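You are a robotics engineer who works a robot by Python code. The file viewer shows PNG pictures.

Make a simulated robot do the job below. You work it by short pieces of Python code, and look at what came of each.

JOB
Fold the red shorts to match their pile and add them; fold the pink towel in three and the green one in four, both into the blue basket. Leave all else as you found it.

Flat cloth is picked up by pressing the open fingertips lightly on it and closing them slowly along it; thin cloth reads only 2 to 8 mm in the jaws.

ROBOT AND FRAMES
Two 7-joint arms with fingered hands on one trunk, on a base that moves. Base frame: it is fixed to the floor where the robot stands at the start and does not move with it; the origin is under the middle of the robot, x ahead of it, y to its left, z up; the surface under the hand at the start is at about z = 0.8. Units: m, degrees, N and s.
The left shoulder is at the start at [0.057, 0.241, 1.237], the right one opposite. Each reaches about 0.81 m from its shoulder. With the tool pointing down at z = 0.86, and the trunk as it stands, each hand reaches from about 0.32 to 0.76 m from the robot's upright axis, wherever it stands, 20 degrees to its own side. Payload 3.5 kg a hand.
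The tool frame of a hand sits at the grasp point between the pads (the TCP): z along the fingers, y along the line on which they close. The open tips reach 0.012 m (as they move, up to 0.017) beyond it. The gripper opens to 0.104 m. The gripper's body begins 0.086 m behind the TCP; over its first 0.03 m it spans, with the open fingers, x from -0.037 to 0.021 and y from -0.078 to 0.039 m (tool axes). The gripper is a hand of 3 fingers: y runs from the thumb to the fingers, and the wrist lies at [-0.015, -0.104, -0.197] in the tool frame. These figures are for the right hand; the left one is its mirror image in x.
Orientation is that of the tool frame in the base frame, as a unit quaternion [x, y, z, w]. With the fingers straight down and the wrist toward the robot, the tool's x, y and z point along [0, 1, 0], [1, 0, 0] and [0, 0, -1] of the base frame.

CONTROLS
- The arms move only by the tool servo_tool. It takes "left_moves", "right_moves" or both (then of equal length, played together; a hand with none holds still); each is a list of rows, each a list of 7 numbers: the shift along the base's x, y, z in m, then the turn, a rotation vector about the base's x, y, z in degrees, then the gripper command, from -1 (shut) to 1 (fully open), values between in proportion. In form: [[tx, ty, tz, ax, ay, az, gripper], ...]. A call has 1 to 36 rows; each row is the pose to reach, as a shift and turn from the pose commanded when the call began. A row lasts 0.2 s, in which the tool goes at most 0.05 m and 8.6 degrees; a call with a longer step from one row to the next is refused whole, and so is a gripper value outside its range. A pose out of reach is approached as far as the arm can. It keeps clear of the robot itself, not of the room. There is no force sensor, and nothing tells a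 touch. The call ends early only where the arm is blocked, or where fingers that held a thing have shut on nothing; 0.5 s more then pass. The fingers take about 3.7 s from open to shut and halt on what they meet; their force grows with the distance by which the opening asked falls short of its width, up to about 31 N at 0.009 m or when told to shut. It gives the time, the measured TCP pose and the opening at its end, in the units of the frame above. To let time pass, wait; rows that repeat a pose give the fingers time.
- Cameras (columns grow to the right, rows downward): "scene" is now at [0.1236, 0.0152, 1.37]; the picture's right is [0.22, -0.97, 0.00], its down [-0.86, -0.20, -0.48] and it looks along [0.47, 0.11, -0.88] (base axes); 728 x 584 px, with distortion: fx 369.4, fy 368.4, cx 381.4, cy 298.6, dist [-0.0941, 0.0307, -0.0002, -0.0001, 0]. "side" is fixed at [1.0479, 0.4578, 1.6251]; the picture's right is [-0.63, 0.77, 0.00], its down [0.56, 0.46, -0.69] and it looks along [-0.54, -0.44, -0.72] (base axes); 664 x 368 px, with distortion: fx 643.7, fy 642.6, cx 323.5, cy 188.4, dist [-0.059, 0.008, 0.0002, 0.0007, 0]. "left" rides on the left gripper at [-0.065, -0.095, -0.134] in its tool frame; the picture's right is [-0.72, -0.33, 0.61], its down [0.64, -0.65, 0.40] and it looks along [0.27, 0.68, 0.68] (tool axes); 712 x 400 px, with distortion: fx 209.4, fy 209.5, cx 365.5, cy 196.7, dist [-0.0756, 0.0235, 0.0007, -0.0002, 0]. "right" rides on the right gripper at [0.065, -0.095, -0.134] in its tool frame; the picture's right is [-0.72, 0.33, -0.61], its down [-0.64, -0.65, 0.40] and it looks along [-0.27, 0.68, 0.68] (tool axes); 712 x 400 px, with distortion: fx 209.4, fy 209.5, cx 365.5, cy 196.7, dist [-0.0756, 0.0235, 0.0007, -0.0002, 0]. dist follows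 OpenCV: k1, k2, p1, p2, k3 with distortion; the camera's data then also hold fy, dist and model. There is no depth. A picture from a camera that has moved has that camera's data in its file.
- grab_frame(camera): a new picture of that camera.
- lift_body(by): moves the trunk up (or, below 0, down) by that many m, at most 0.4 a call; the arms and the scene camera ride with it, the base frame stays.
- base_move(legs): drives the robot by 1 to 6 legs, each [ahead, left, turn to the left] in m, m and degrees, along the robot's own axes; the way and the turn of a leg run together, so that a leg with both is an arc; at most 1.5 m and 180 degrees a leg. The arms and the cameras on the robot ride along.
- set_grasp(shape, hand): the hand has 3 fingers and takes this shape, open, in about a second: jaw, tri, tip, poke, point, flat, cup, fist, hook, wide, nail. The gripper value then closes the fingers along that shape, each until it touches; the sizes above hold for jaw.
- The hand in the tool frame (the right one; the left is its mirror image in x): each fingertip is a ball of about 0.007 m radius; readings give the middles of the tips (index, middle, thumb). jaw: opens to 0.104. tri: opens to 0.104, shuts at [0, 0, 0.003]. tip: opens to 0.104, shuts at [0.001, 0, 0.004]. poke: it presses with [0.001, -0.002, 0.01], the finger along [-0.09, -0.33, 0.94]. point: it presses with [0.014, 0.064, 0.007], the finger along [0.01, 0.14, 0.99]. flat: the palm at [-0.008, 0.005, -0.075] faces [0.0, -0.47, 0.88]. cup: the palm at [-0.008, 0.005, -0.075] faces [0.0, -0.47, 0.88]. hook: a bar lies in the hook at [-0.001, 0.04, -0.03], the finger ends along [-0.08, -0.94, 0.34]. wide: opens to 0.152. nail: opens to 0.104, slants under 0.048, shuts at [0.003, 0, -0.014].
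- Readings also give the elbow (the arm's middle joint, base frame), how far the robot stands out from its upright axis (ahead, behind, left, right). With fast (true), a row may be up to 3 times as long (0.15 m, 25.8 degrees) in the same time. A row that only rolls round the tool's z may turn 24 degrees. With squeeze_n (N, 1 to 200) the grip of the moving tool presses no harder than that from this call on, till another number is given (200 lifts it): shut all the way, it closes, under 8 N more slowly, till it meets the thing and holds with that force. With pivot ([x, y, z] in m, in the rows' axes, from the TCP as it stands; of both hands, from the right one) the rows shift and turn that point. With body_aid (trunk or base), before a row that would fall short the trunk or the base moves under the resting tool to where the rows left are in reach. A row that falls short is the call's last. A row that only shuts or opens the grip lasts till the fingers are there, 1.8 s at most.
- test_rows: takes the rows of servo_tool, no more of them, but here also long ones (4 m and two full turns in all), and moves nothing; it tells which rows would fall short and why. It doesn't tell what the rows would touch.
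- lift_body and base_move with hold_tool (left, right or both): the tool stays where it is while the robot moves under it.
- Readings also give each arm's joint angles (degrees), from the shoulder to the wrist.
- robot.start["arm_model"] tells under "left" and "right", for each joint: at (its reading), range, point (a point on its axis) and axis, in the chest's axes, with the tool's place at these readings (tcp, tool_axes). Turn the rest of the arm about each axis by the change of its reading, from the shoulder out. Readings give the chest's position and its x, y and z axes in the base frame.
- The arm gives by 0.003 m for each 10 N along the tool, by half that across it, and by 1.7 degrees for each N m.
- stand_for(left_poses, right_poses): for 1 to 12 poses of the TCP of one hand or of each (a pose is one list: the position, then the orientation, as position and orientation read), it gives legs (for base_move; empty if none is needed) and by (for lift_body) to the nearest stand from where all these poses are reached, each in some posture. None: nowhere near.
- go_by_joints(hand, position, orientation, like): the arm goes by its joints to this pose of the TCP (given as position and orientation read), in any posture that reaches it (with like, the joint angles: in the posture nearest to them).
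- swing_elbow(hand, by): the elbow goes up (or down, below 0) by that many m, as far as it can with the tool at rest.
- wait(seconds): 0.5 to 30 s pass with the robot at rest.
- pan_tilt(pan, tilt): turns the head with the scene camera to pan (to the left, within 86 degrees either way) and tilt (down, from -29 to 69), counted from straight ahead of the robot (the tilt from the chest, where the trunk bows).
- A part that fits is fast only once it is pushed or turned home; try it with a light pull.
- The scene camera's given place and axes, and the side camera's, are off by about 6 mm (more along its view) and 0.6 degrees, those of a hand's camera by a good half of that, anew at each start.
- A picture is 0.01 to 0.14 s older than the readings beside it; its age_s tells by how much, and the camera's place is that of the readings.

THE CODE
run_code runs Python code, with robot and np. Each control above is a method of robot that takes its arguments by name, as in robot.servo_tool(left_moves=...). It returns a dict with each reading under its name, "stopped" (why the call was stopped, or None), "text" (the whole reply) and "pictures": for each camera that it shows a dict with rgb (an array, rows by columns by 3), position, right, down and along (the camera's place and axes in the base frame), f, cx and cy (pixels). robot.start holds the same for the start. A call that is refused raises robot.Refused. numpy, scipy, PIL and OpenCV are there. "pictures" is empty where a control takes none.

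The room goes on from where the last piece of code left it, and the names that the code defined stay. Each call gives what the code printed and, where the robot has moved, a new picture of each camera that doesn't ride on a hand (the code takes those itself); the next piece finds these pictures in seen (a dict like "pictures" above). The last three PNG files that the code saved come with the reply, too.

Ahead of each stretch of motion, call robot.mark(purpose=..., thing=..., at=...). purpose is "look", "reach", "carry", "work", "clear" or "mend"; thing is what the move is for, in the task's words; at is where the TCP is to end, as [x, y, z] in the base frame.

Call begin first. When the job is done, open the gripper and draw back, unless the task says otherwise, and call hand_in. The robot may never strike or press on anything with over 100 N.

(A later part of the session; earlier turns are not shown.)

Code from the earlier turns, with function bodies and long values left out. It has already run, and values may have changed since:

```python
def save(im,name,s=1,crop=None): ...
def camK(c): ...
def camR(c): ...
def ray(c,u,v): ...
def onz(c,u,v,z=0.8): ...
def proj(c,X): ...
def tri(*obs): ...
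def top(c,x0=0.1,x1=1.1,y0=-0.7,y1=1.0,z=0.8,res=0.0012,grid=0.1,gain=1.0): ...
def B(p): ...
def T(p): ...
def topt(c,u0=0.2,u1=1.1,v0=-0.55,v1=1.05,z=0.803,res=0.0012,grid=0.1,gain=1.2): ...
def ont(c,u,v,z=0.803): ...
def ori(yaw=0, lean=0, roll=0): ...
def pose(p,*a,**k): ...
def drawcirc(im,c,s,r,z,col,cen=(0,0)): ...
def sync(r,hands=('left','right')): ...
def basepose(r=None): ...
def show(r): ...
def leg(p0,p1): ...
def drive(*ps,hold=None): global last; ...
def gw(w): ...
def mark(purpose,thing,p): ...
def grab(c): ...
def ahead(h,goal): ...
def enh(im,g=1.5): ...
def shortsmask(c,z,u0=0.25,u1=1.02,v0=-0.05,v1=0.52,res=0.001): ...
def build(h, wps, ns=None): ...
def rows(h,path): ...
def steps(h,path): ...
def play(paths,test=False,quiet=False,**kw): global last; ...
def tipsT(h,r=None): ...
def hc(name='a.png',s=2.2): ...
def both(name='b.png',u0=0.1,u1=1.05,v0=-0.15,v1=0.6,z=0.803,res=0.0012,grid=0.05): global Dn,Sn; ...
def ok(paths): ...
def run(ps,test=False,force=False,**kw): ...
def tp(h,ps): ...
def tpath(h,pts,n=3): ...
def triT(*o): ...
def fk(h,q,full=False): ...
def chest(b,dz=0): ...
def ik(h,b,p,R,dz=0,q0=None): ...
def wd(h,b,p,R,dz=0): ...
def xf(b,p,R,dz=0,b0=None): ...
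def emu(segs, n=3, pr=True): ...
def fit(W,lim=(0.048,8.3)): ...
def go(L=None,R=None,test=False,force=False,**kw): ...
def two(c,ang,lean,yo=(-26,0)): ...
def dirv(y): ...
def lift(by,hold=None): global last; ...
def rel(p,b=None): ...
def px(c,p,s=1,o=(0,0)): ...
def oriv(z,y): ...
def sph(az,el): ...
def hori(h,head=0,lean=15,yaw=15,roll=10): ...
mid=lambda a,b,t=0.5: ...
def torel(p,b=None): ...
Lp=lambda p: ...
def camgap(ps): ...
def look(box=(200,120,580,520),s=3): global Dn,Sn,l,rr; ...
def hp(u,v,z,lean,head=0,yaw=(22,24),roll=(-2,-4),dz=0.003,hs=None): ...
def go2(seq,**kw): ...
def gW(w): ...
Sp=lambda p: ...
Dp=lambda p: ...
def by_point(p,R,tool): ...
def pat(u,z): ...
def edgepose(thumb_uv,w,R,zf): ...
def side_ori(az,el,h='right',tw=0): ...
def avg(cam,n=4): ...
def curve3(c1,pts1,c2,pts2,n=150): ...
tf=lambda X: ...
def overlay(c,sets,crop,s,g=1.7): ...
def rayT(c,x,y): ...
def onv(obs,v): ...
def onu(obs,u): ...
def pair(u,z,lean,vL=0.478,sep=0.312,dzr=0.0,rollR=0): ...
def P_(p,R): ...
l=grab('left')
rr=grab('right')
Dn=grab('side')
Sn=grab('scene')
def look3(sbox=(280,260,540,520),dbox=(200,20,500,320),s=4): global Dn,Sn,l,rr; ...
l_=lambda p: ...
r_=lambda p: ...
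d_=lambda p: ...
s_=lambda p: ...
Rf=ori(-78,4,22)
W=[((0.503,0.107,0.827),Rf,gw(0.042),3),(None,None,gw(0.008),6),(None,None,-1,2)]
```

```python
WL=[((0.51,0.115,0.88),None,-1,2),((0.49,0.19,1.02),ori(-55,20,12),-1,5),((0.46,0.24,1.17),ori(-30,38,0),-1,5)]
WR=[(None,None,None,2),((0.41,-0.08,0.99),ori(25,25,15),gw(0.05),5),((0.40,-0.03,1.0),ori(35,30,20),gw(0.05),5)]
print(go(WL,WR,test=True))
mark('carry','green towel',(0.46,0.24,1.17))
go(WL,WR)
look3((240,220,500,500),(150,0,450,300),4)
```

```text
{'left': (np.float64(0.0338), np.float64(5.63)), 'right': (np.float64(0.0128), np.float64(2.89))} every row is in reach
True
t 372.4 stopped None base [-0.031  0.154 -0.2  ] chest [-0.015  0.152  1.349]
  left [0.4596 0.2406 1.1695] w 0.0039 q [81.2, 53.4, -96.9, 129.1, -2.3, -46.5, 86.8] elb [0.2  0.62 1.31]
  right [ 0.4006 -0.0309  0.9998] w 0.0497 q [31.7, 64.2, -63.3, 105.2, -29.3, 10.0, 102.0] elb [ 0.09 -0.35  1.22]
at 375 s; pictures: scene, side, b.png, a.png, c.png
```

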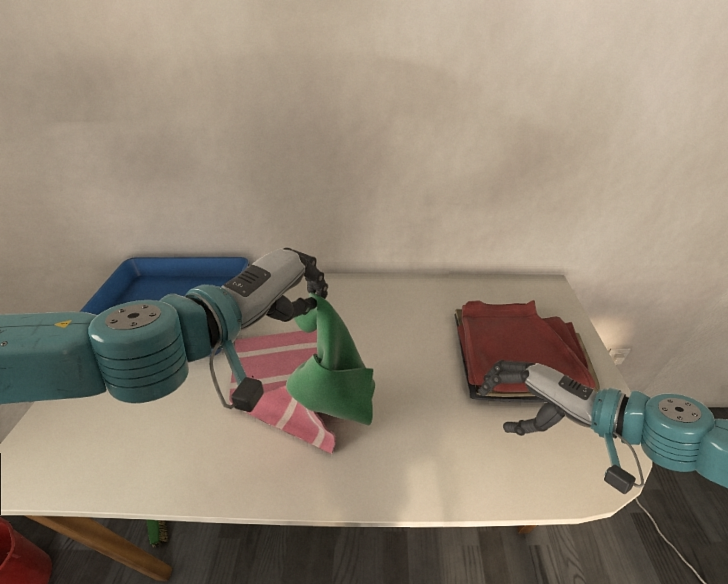

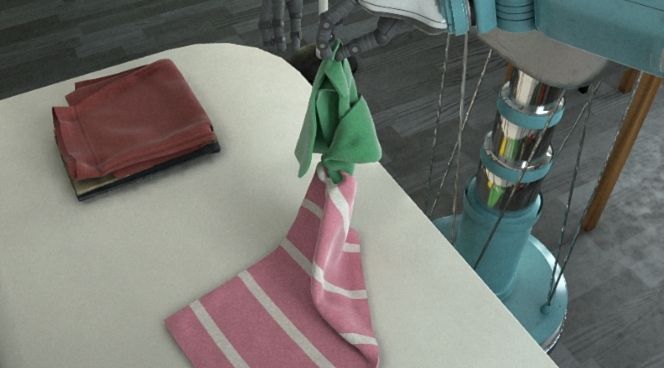

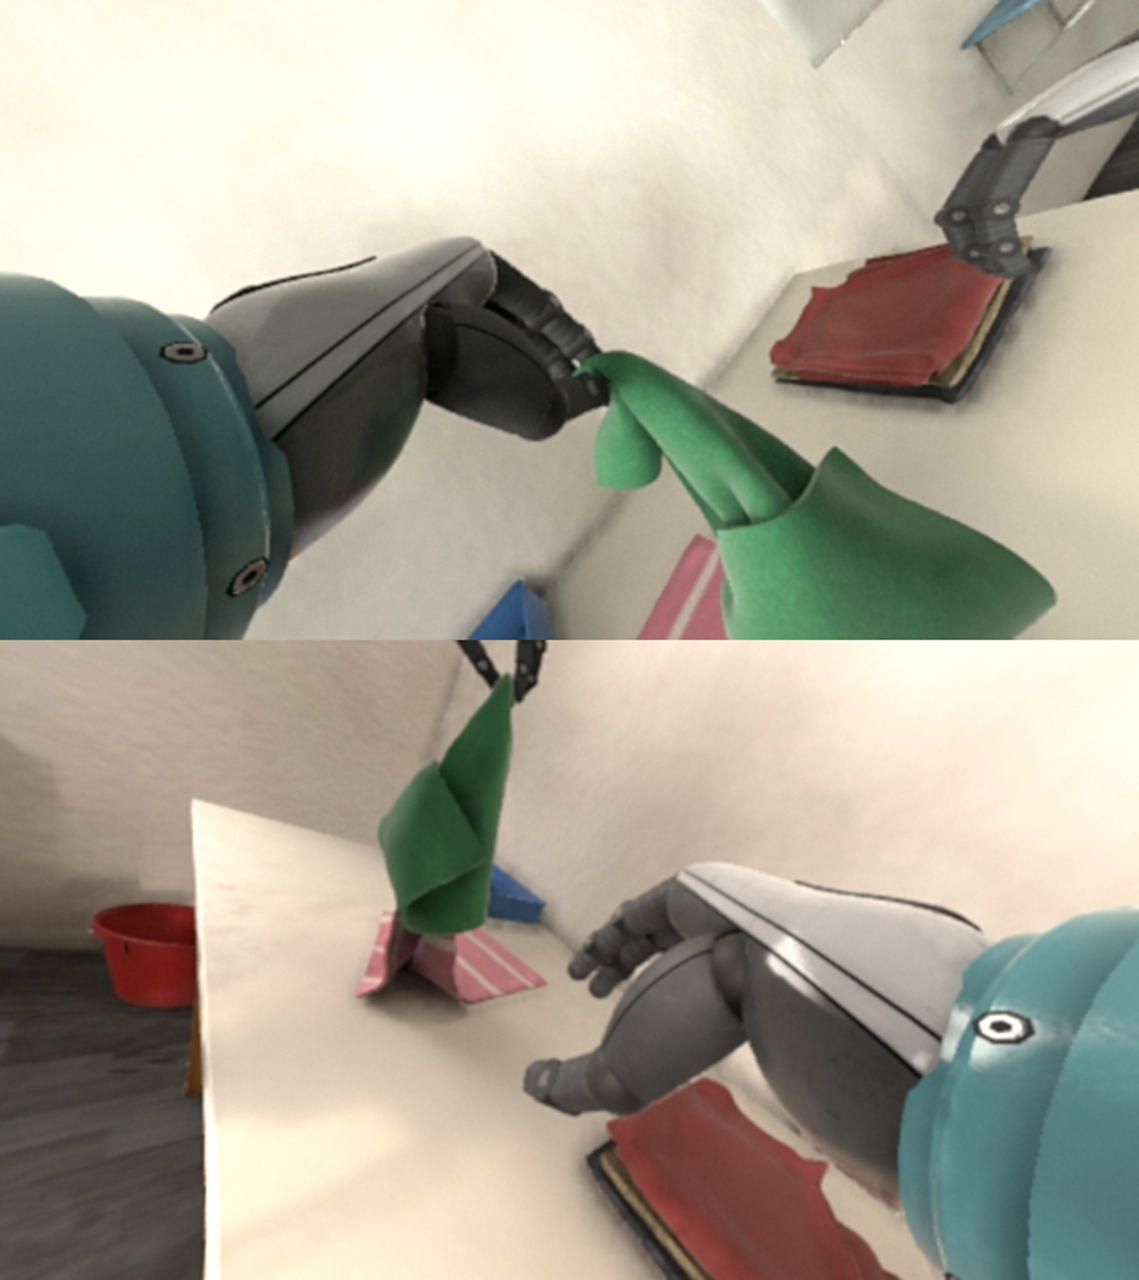

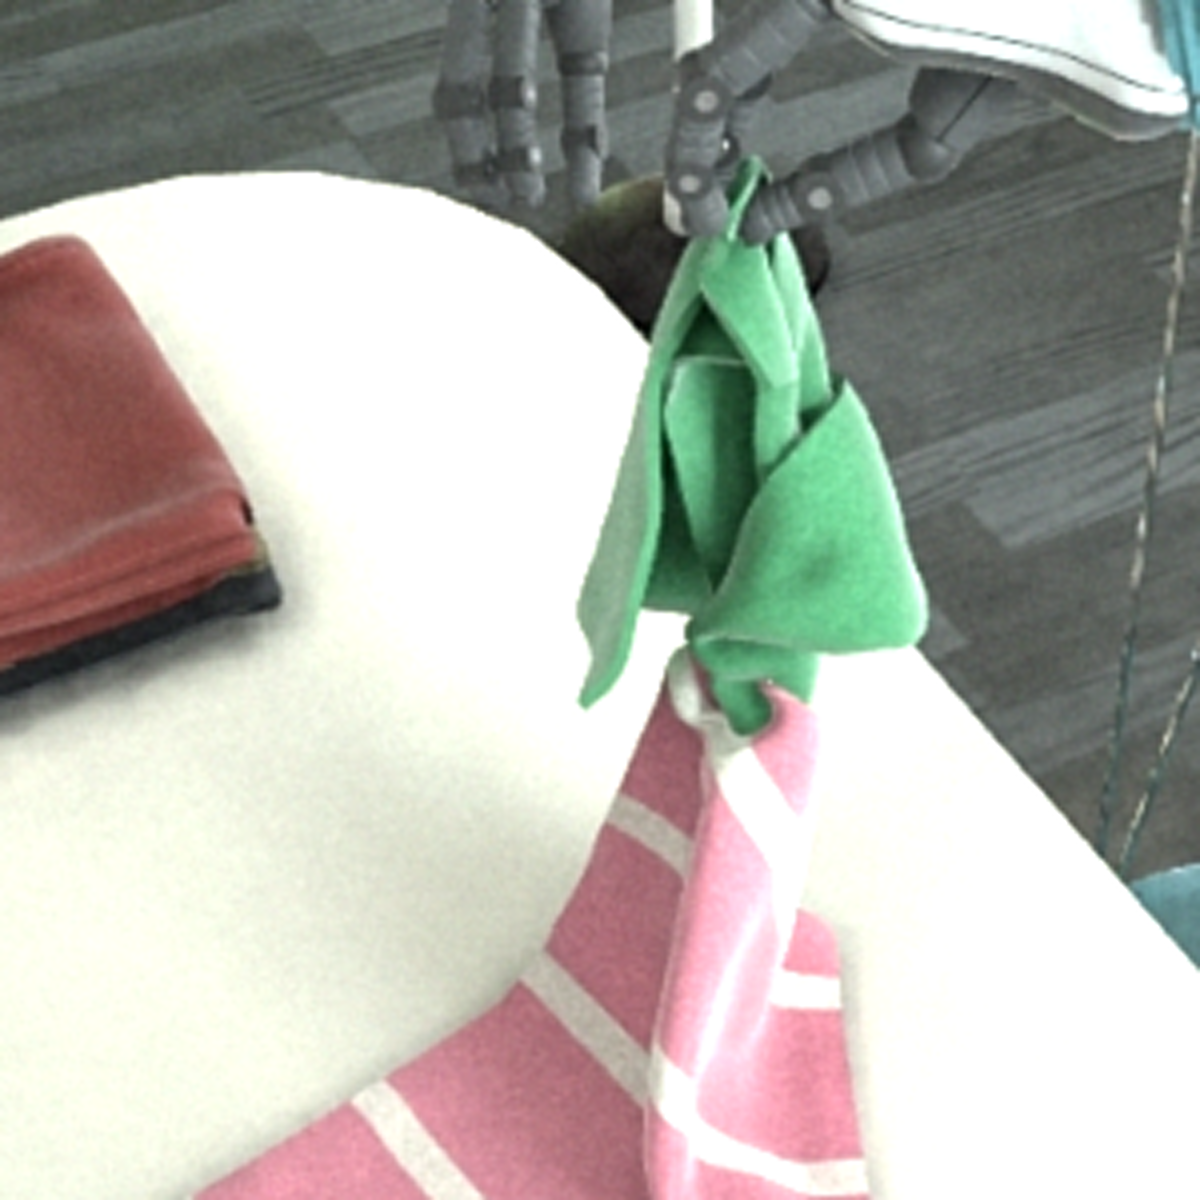

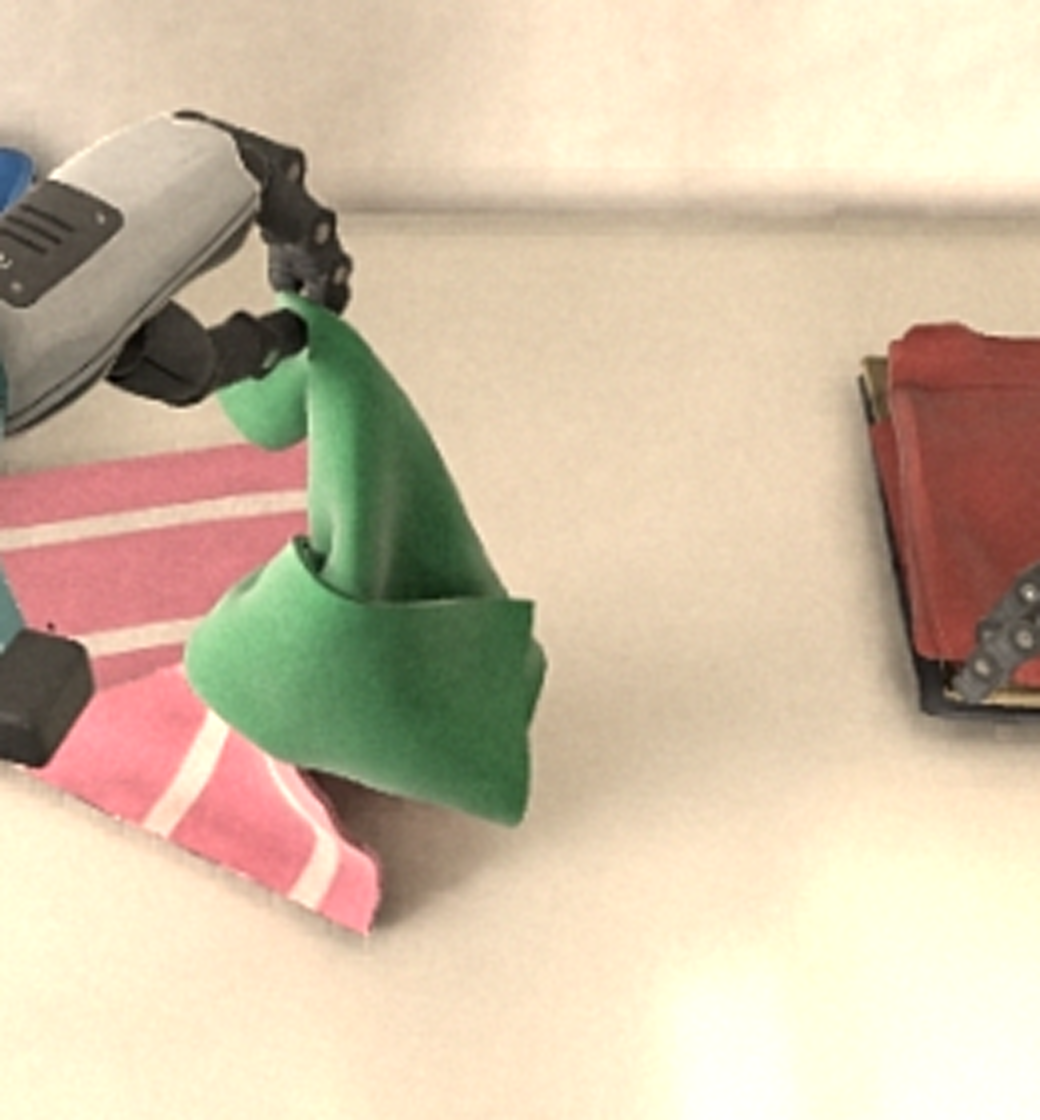

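```python
save(enh(Dn['rgb'],1.5),'a.png',8,(280,25,400,195))
save(enh(rr['rgb'],1.9),'b.png',6.5,(210,0,350,210))
save(enh(l['rgb'],1.4),'c.png',4.2,(340,190,680,400))
```

```text
at 375 s; pictures: a.png, b.png, c.png
```

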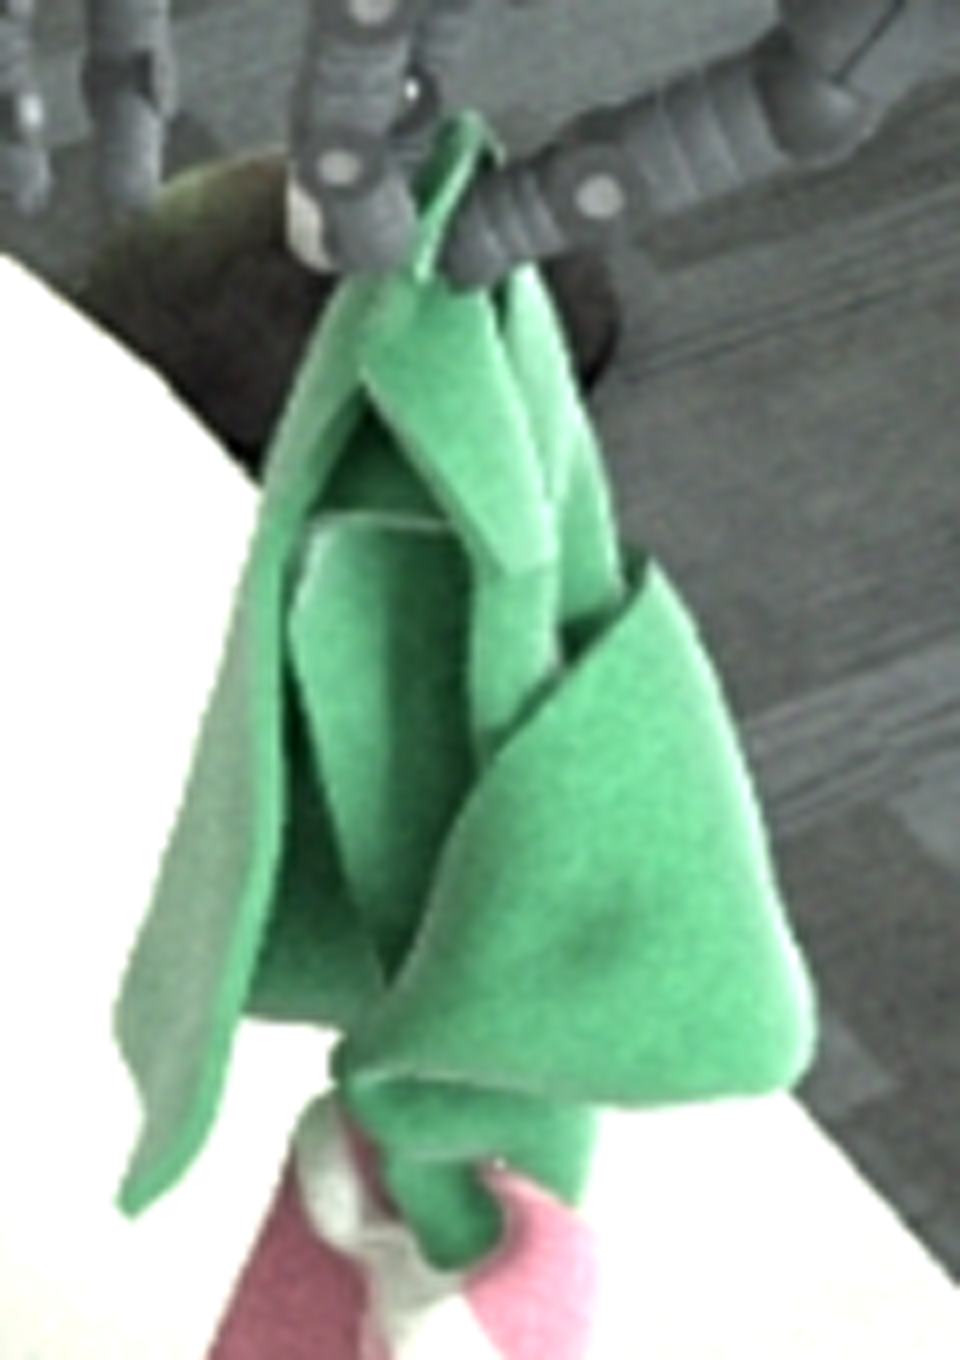

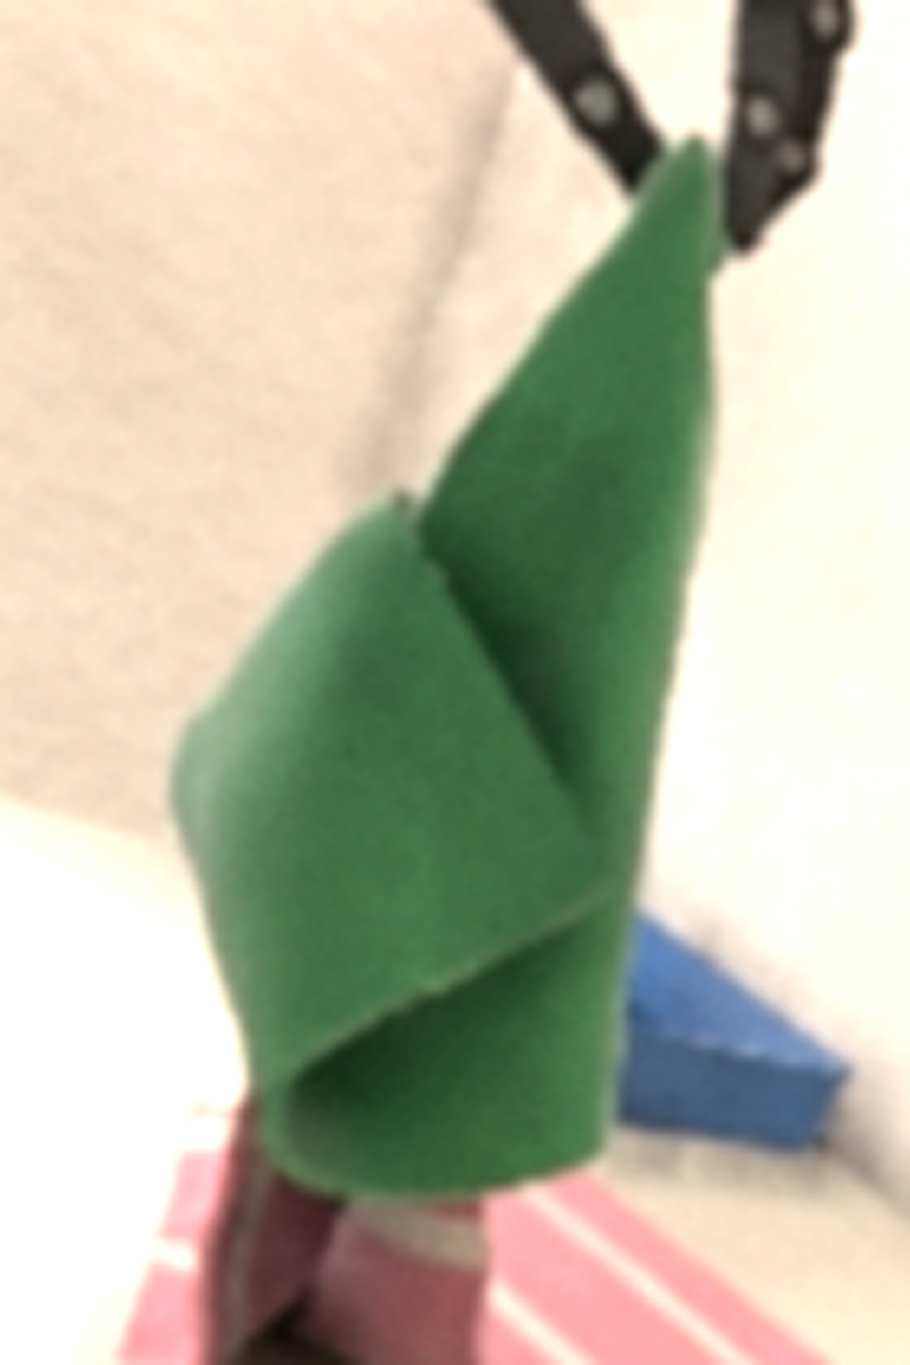

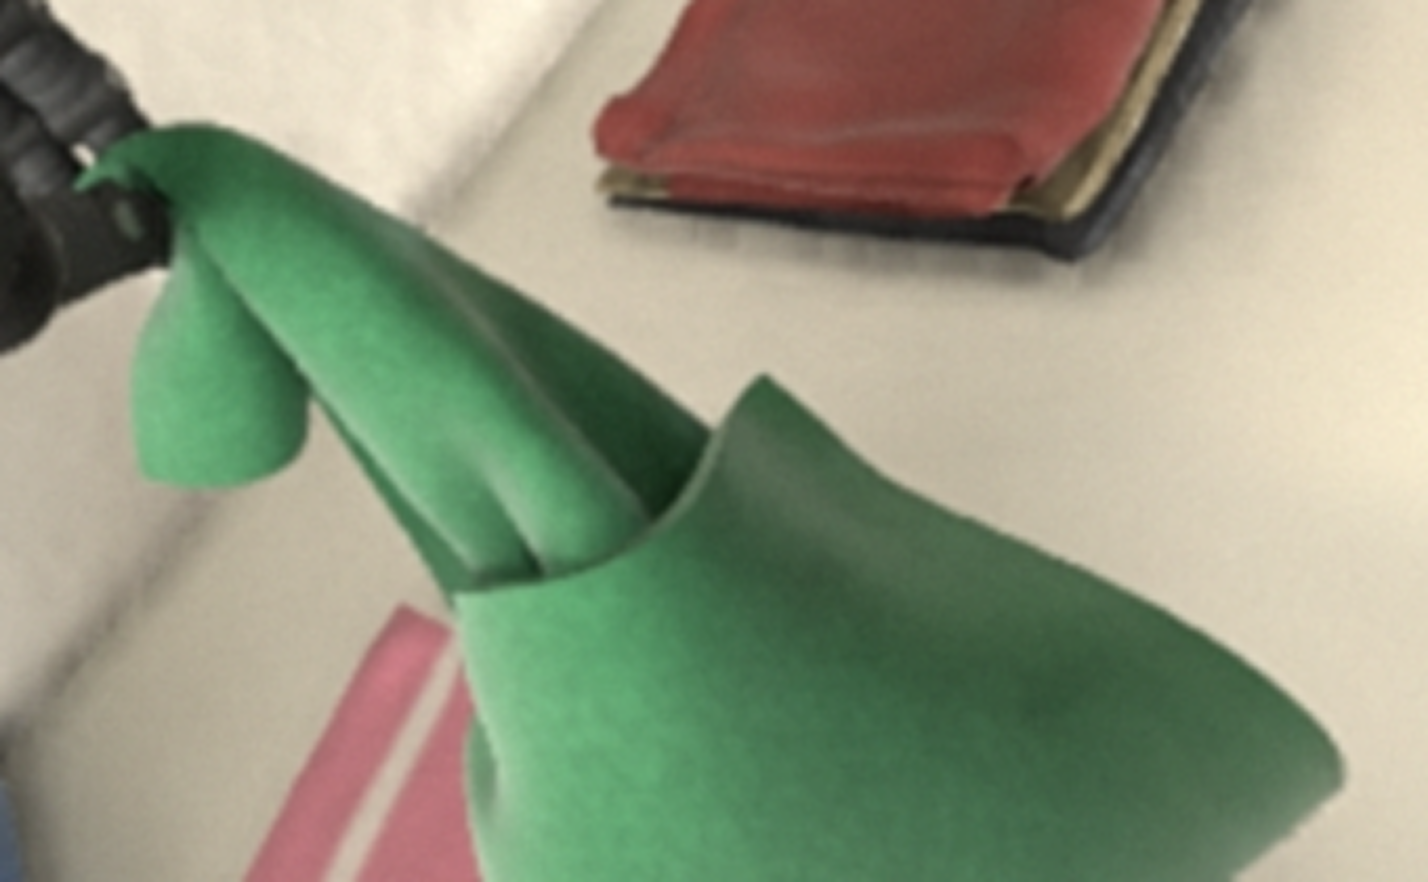

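```python
l_=lambda p:px(l,p,4.2,(340,190)); r_=lambda p:px(rr,p,6.5,(210,0)); d_=lambda p:px(Dn,p,8,(280,25)); s_=lambda p:px(Sn,p,4,(240,220))
print('cuff corner',triT(l_((765,375)),r_((610,885))),triT(l_((765,375)),s_((530,603))))
print('low corner',triT(r_((605,1160)),d_((130,1215))))
print('cuff top',triT(r_((400,495)),d_((650,560))),triT(s_((298,538)),d_((650,560))))
print('low fold',triT(r_((275,1110)),s_((520,822))))
print('cuff left',triT(s_((185,660)),d_((810,1050))))
print('small cone',triT(l_((145,470)),d_((500,568))))
print('knot',[onu(d_((500,1165)),u).round(3) for u in (0.44,0.46,0.48)])
print('inner flap',[onu(d_((380,520)),u).round(3) for u in (0.44,0.46,0.48)])
```

```text
cuff corner (array([0.4494, 0.1634, 1.0268]), array([0.0018, 0.0018])) (array([0.4429, 0.1669, 1.0353]), array([0.0012, 0.0012]))
low corner (array([0.5063, 0.1997, 0.9406]), array([0.001, 0.001]))
cuff top (array([0.4105, 0.227 , 1.08  ]), array([0.0055, 0.0055])) (array([0.4265, 0.2468, 1.0962]), array([0.0027, 0.0027]))
low fold (array([0.3933, 0.1709, 0.9546]), array([0.0022, 0.0022]))
cuff left (array([0.4223, 0.2992, 1.0261]), array([0.0031, 0.0031]))
small cone (array([0.4713, 0.2735, 1.1277]), array([0.0035, 0.0035]))
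knot [array([0.44 , 0.222, 0.942]), array([0.46 , 0.255, 0.98 ]), array([0.48 , 0.289, 1.018])]
inner flap [array([0.44 , 0.174, 1.062]), array([0.46 , 0.21 , 1.093]), array([0.48 , 0.246, 1.125])]
at 375 s; pictures: none, as the robot has not moved
```

```python
for yaw in (-95,-85,-75):
    WL=[((0.46,0.25,1.19),ori(yaw,30,15),-1,8)]
    WR=[((0.44,0.07,0.985),side_ori(90,-25),gw(0.05),8)]
    print(yaw,go(WL,WR,test=True))
```

```text
{'left': (np.float64(0.0028), np.float64(7.29)), 'right': (np.float64(0.0136), np.float64(7.06))} every row is in reach
-95 True
{'left': (np.float64(0.0028), np.float64(6.09)), 'right': (np.float64(0.0136), np.float64(7.06))} every row is in reach
-85 True
{'left': (np.float64(0.0028), np.float64(4.92)), 'right': (np.float64(0.0136), np.float64(7.06))} every row is in reach
-75 True
at 376 s; pictures: scene, side
```

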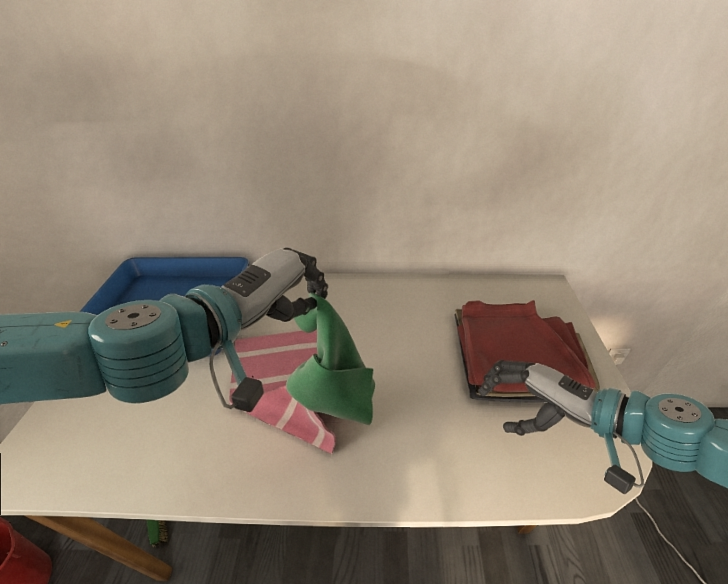

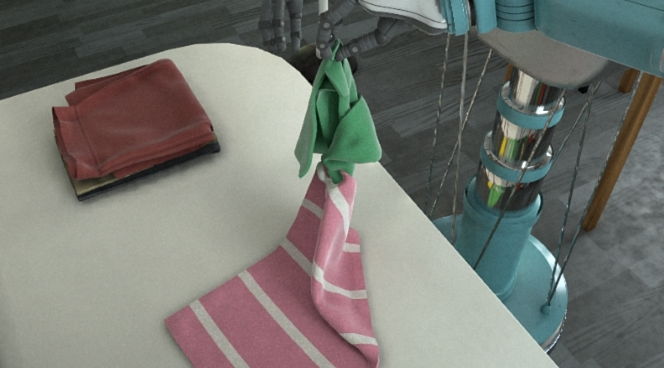

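```python
WL=[((0.46,0.25,1.19),ori(-95,34,8),-1,9)]
WR=[((0.44,0.07,0.985),side_ori(90,-25),gw(0.05),9)]
if go(WL,WR,test=True):
    mark('reach','green towel',(0.45,0.2,0.97))
    go(WL,WR)
    look3((240,220,500,500),(150,0,450,300),4)
```

```text
{'left': (np.float64(0.0025), np.float64(6.75)), 'right': (np.float64(0.0121), np.float64(6.28))} every row is in reach
t 378.6 stopped None base [-0.031  0.154 -0.2  ] chest [-0.015  0.152  1.348]
  left [0.4604 0.2507 1.1893] w 0.0038 q [102.7, 44.6, -116.2, 84.8, 0.2, 48.7, 75.0] elb [0.24 0.59 1.38]
  right [0.4402 0.0698 0.9848] w 0.0497 q [40.2, 46.6, -74.4, 92.7, -4.3, 2.5, 130.9] elb [ 0.15 -0.29  1.17]
at 379 s; pictures: scene, side, b.png, a.png, c.png
```

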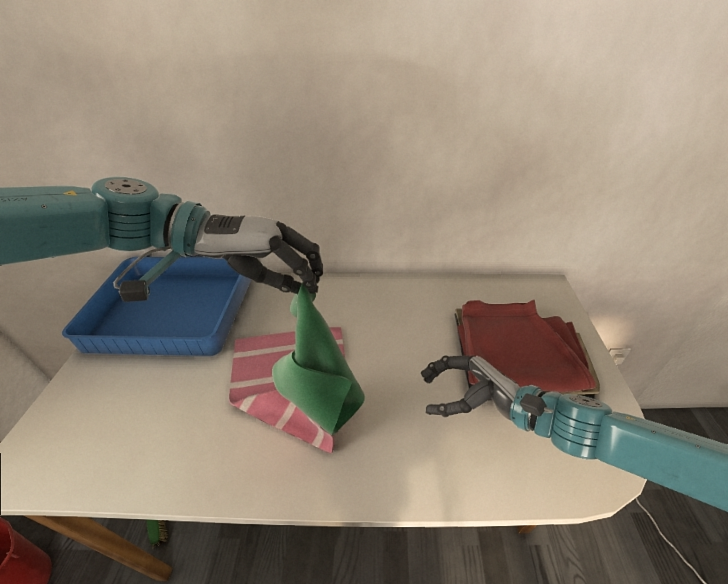

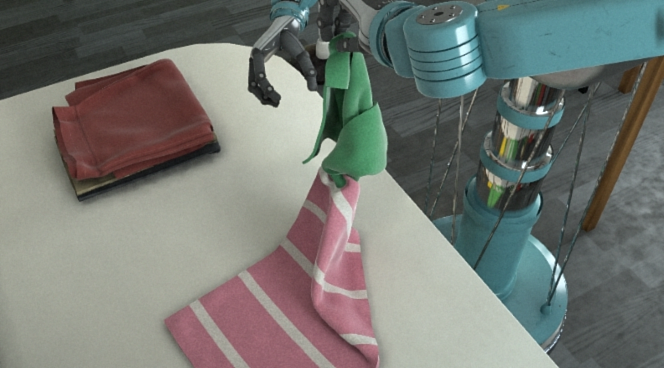

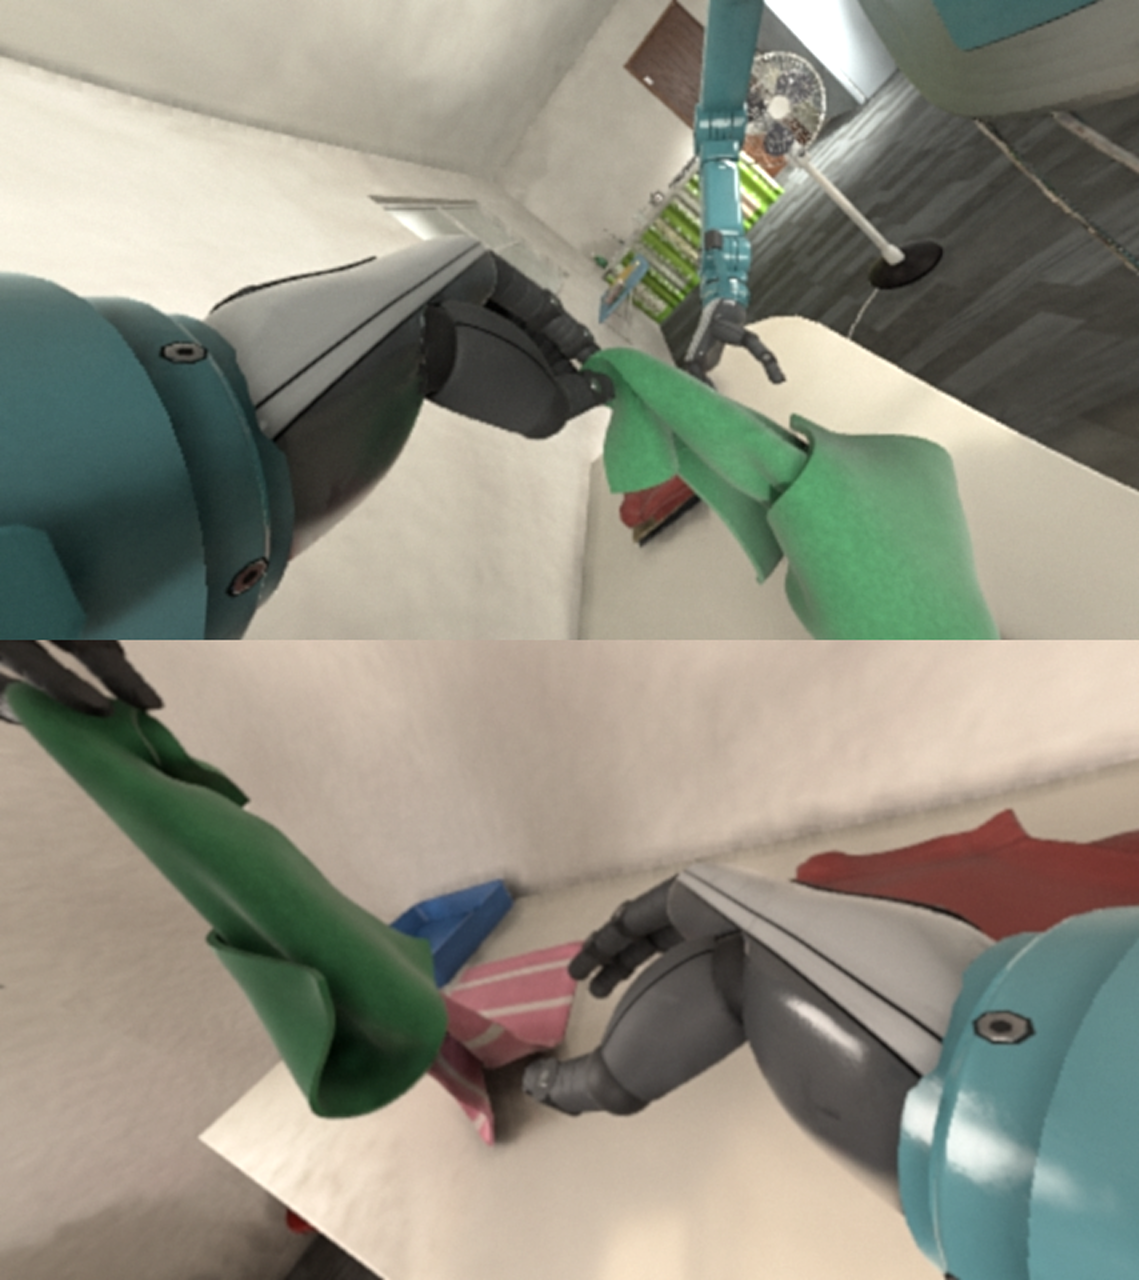

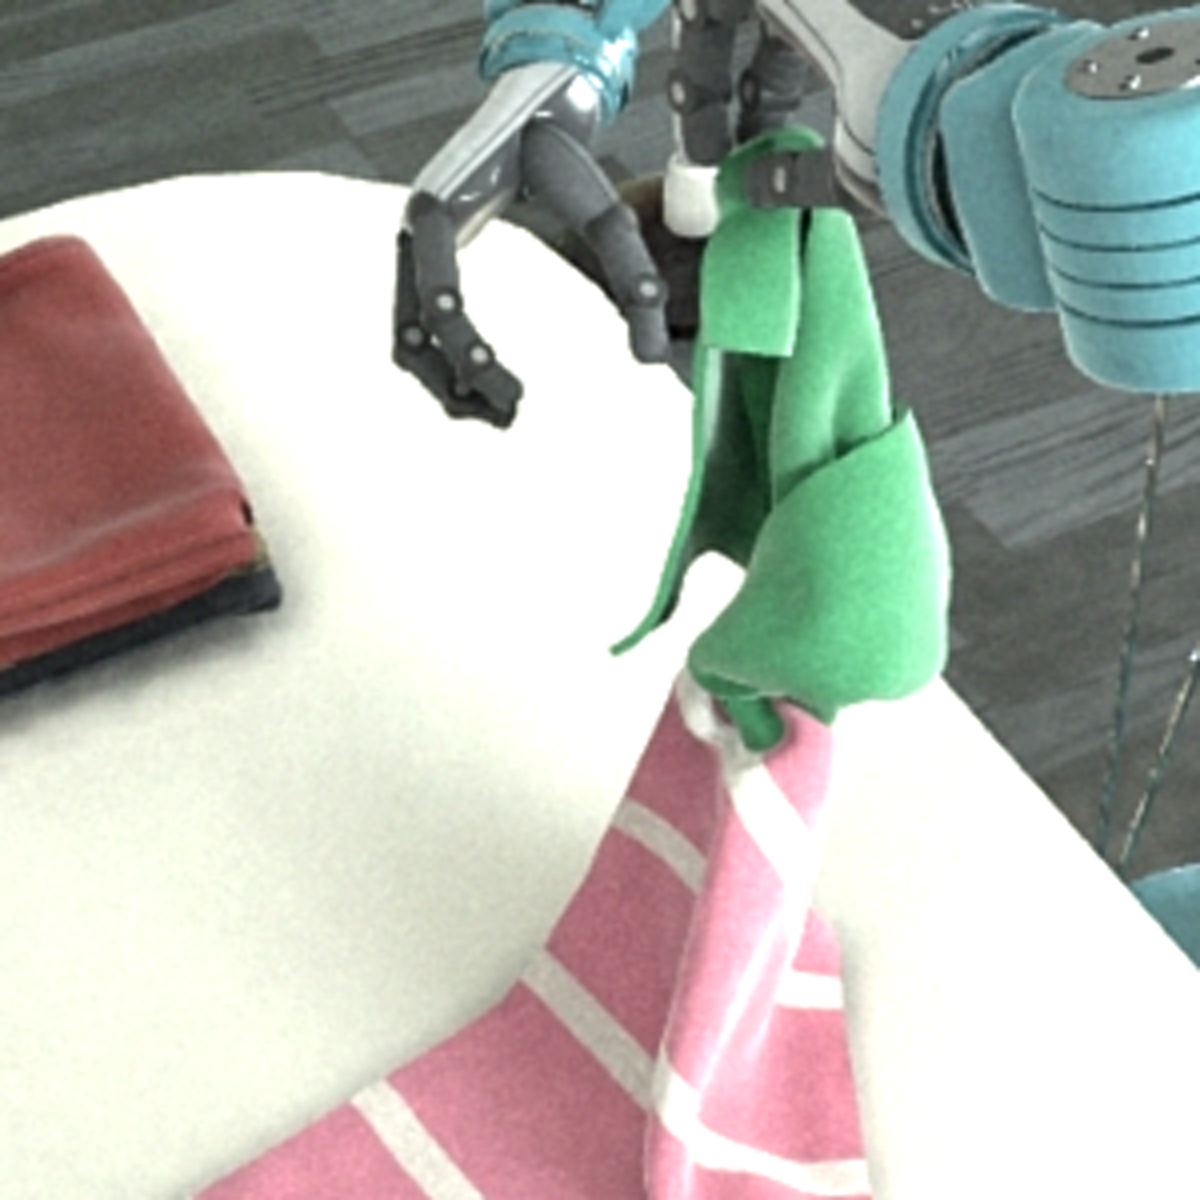

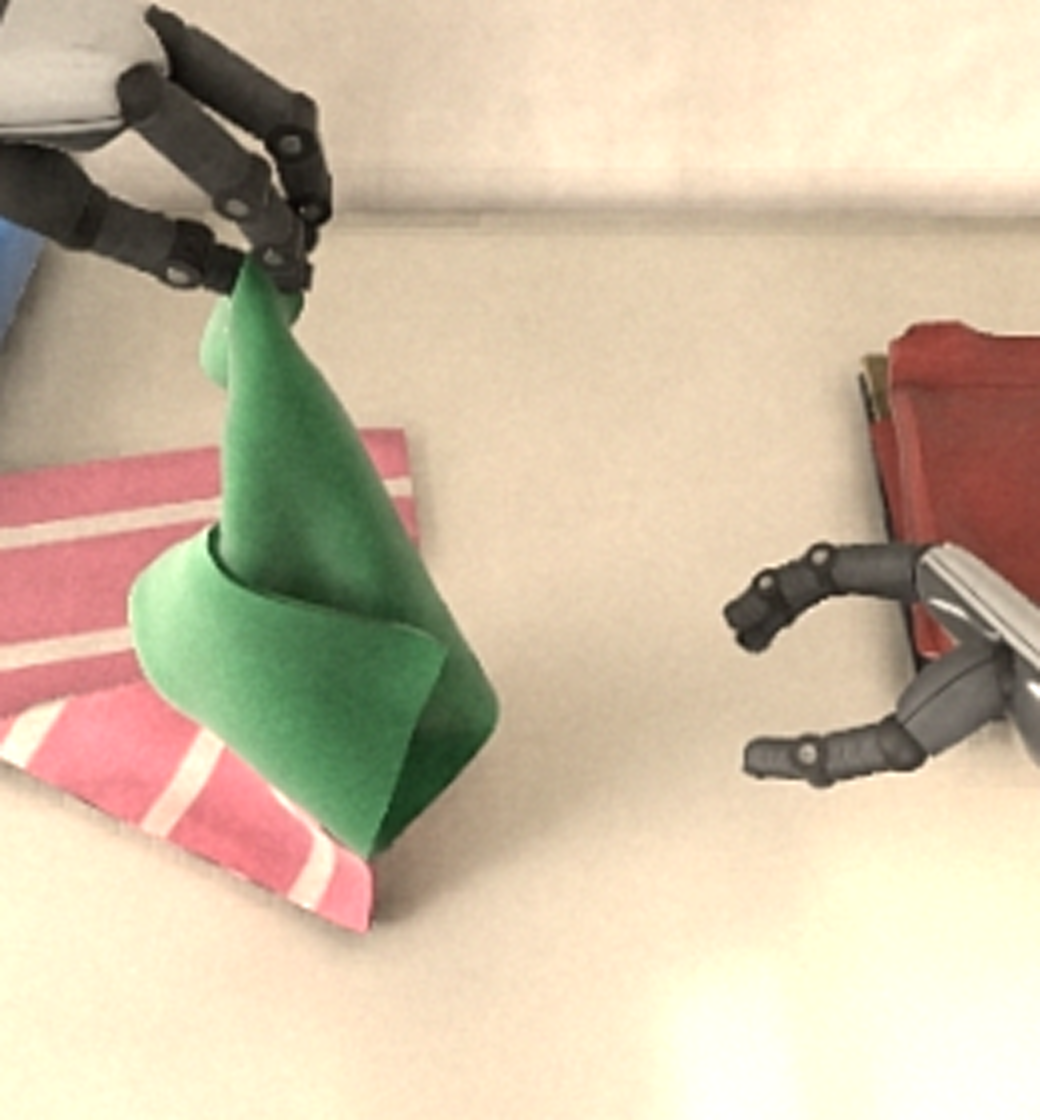

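```python
look3((240,220,500,520),(150,0,450,300),4)
print(basepose())
```

```text
[-0.03057577  0.15352818 -0.2       ]
at 379 s; pictures: b.png, a.png, c.png
```

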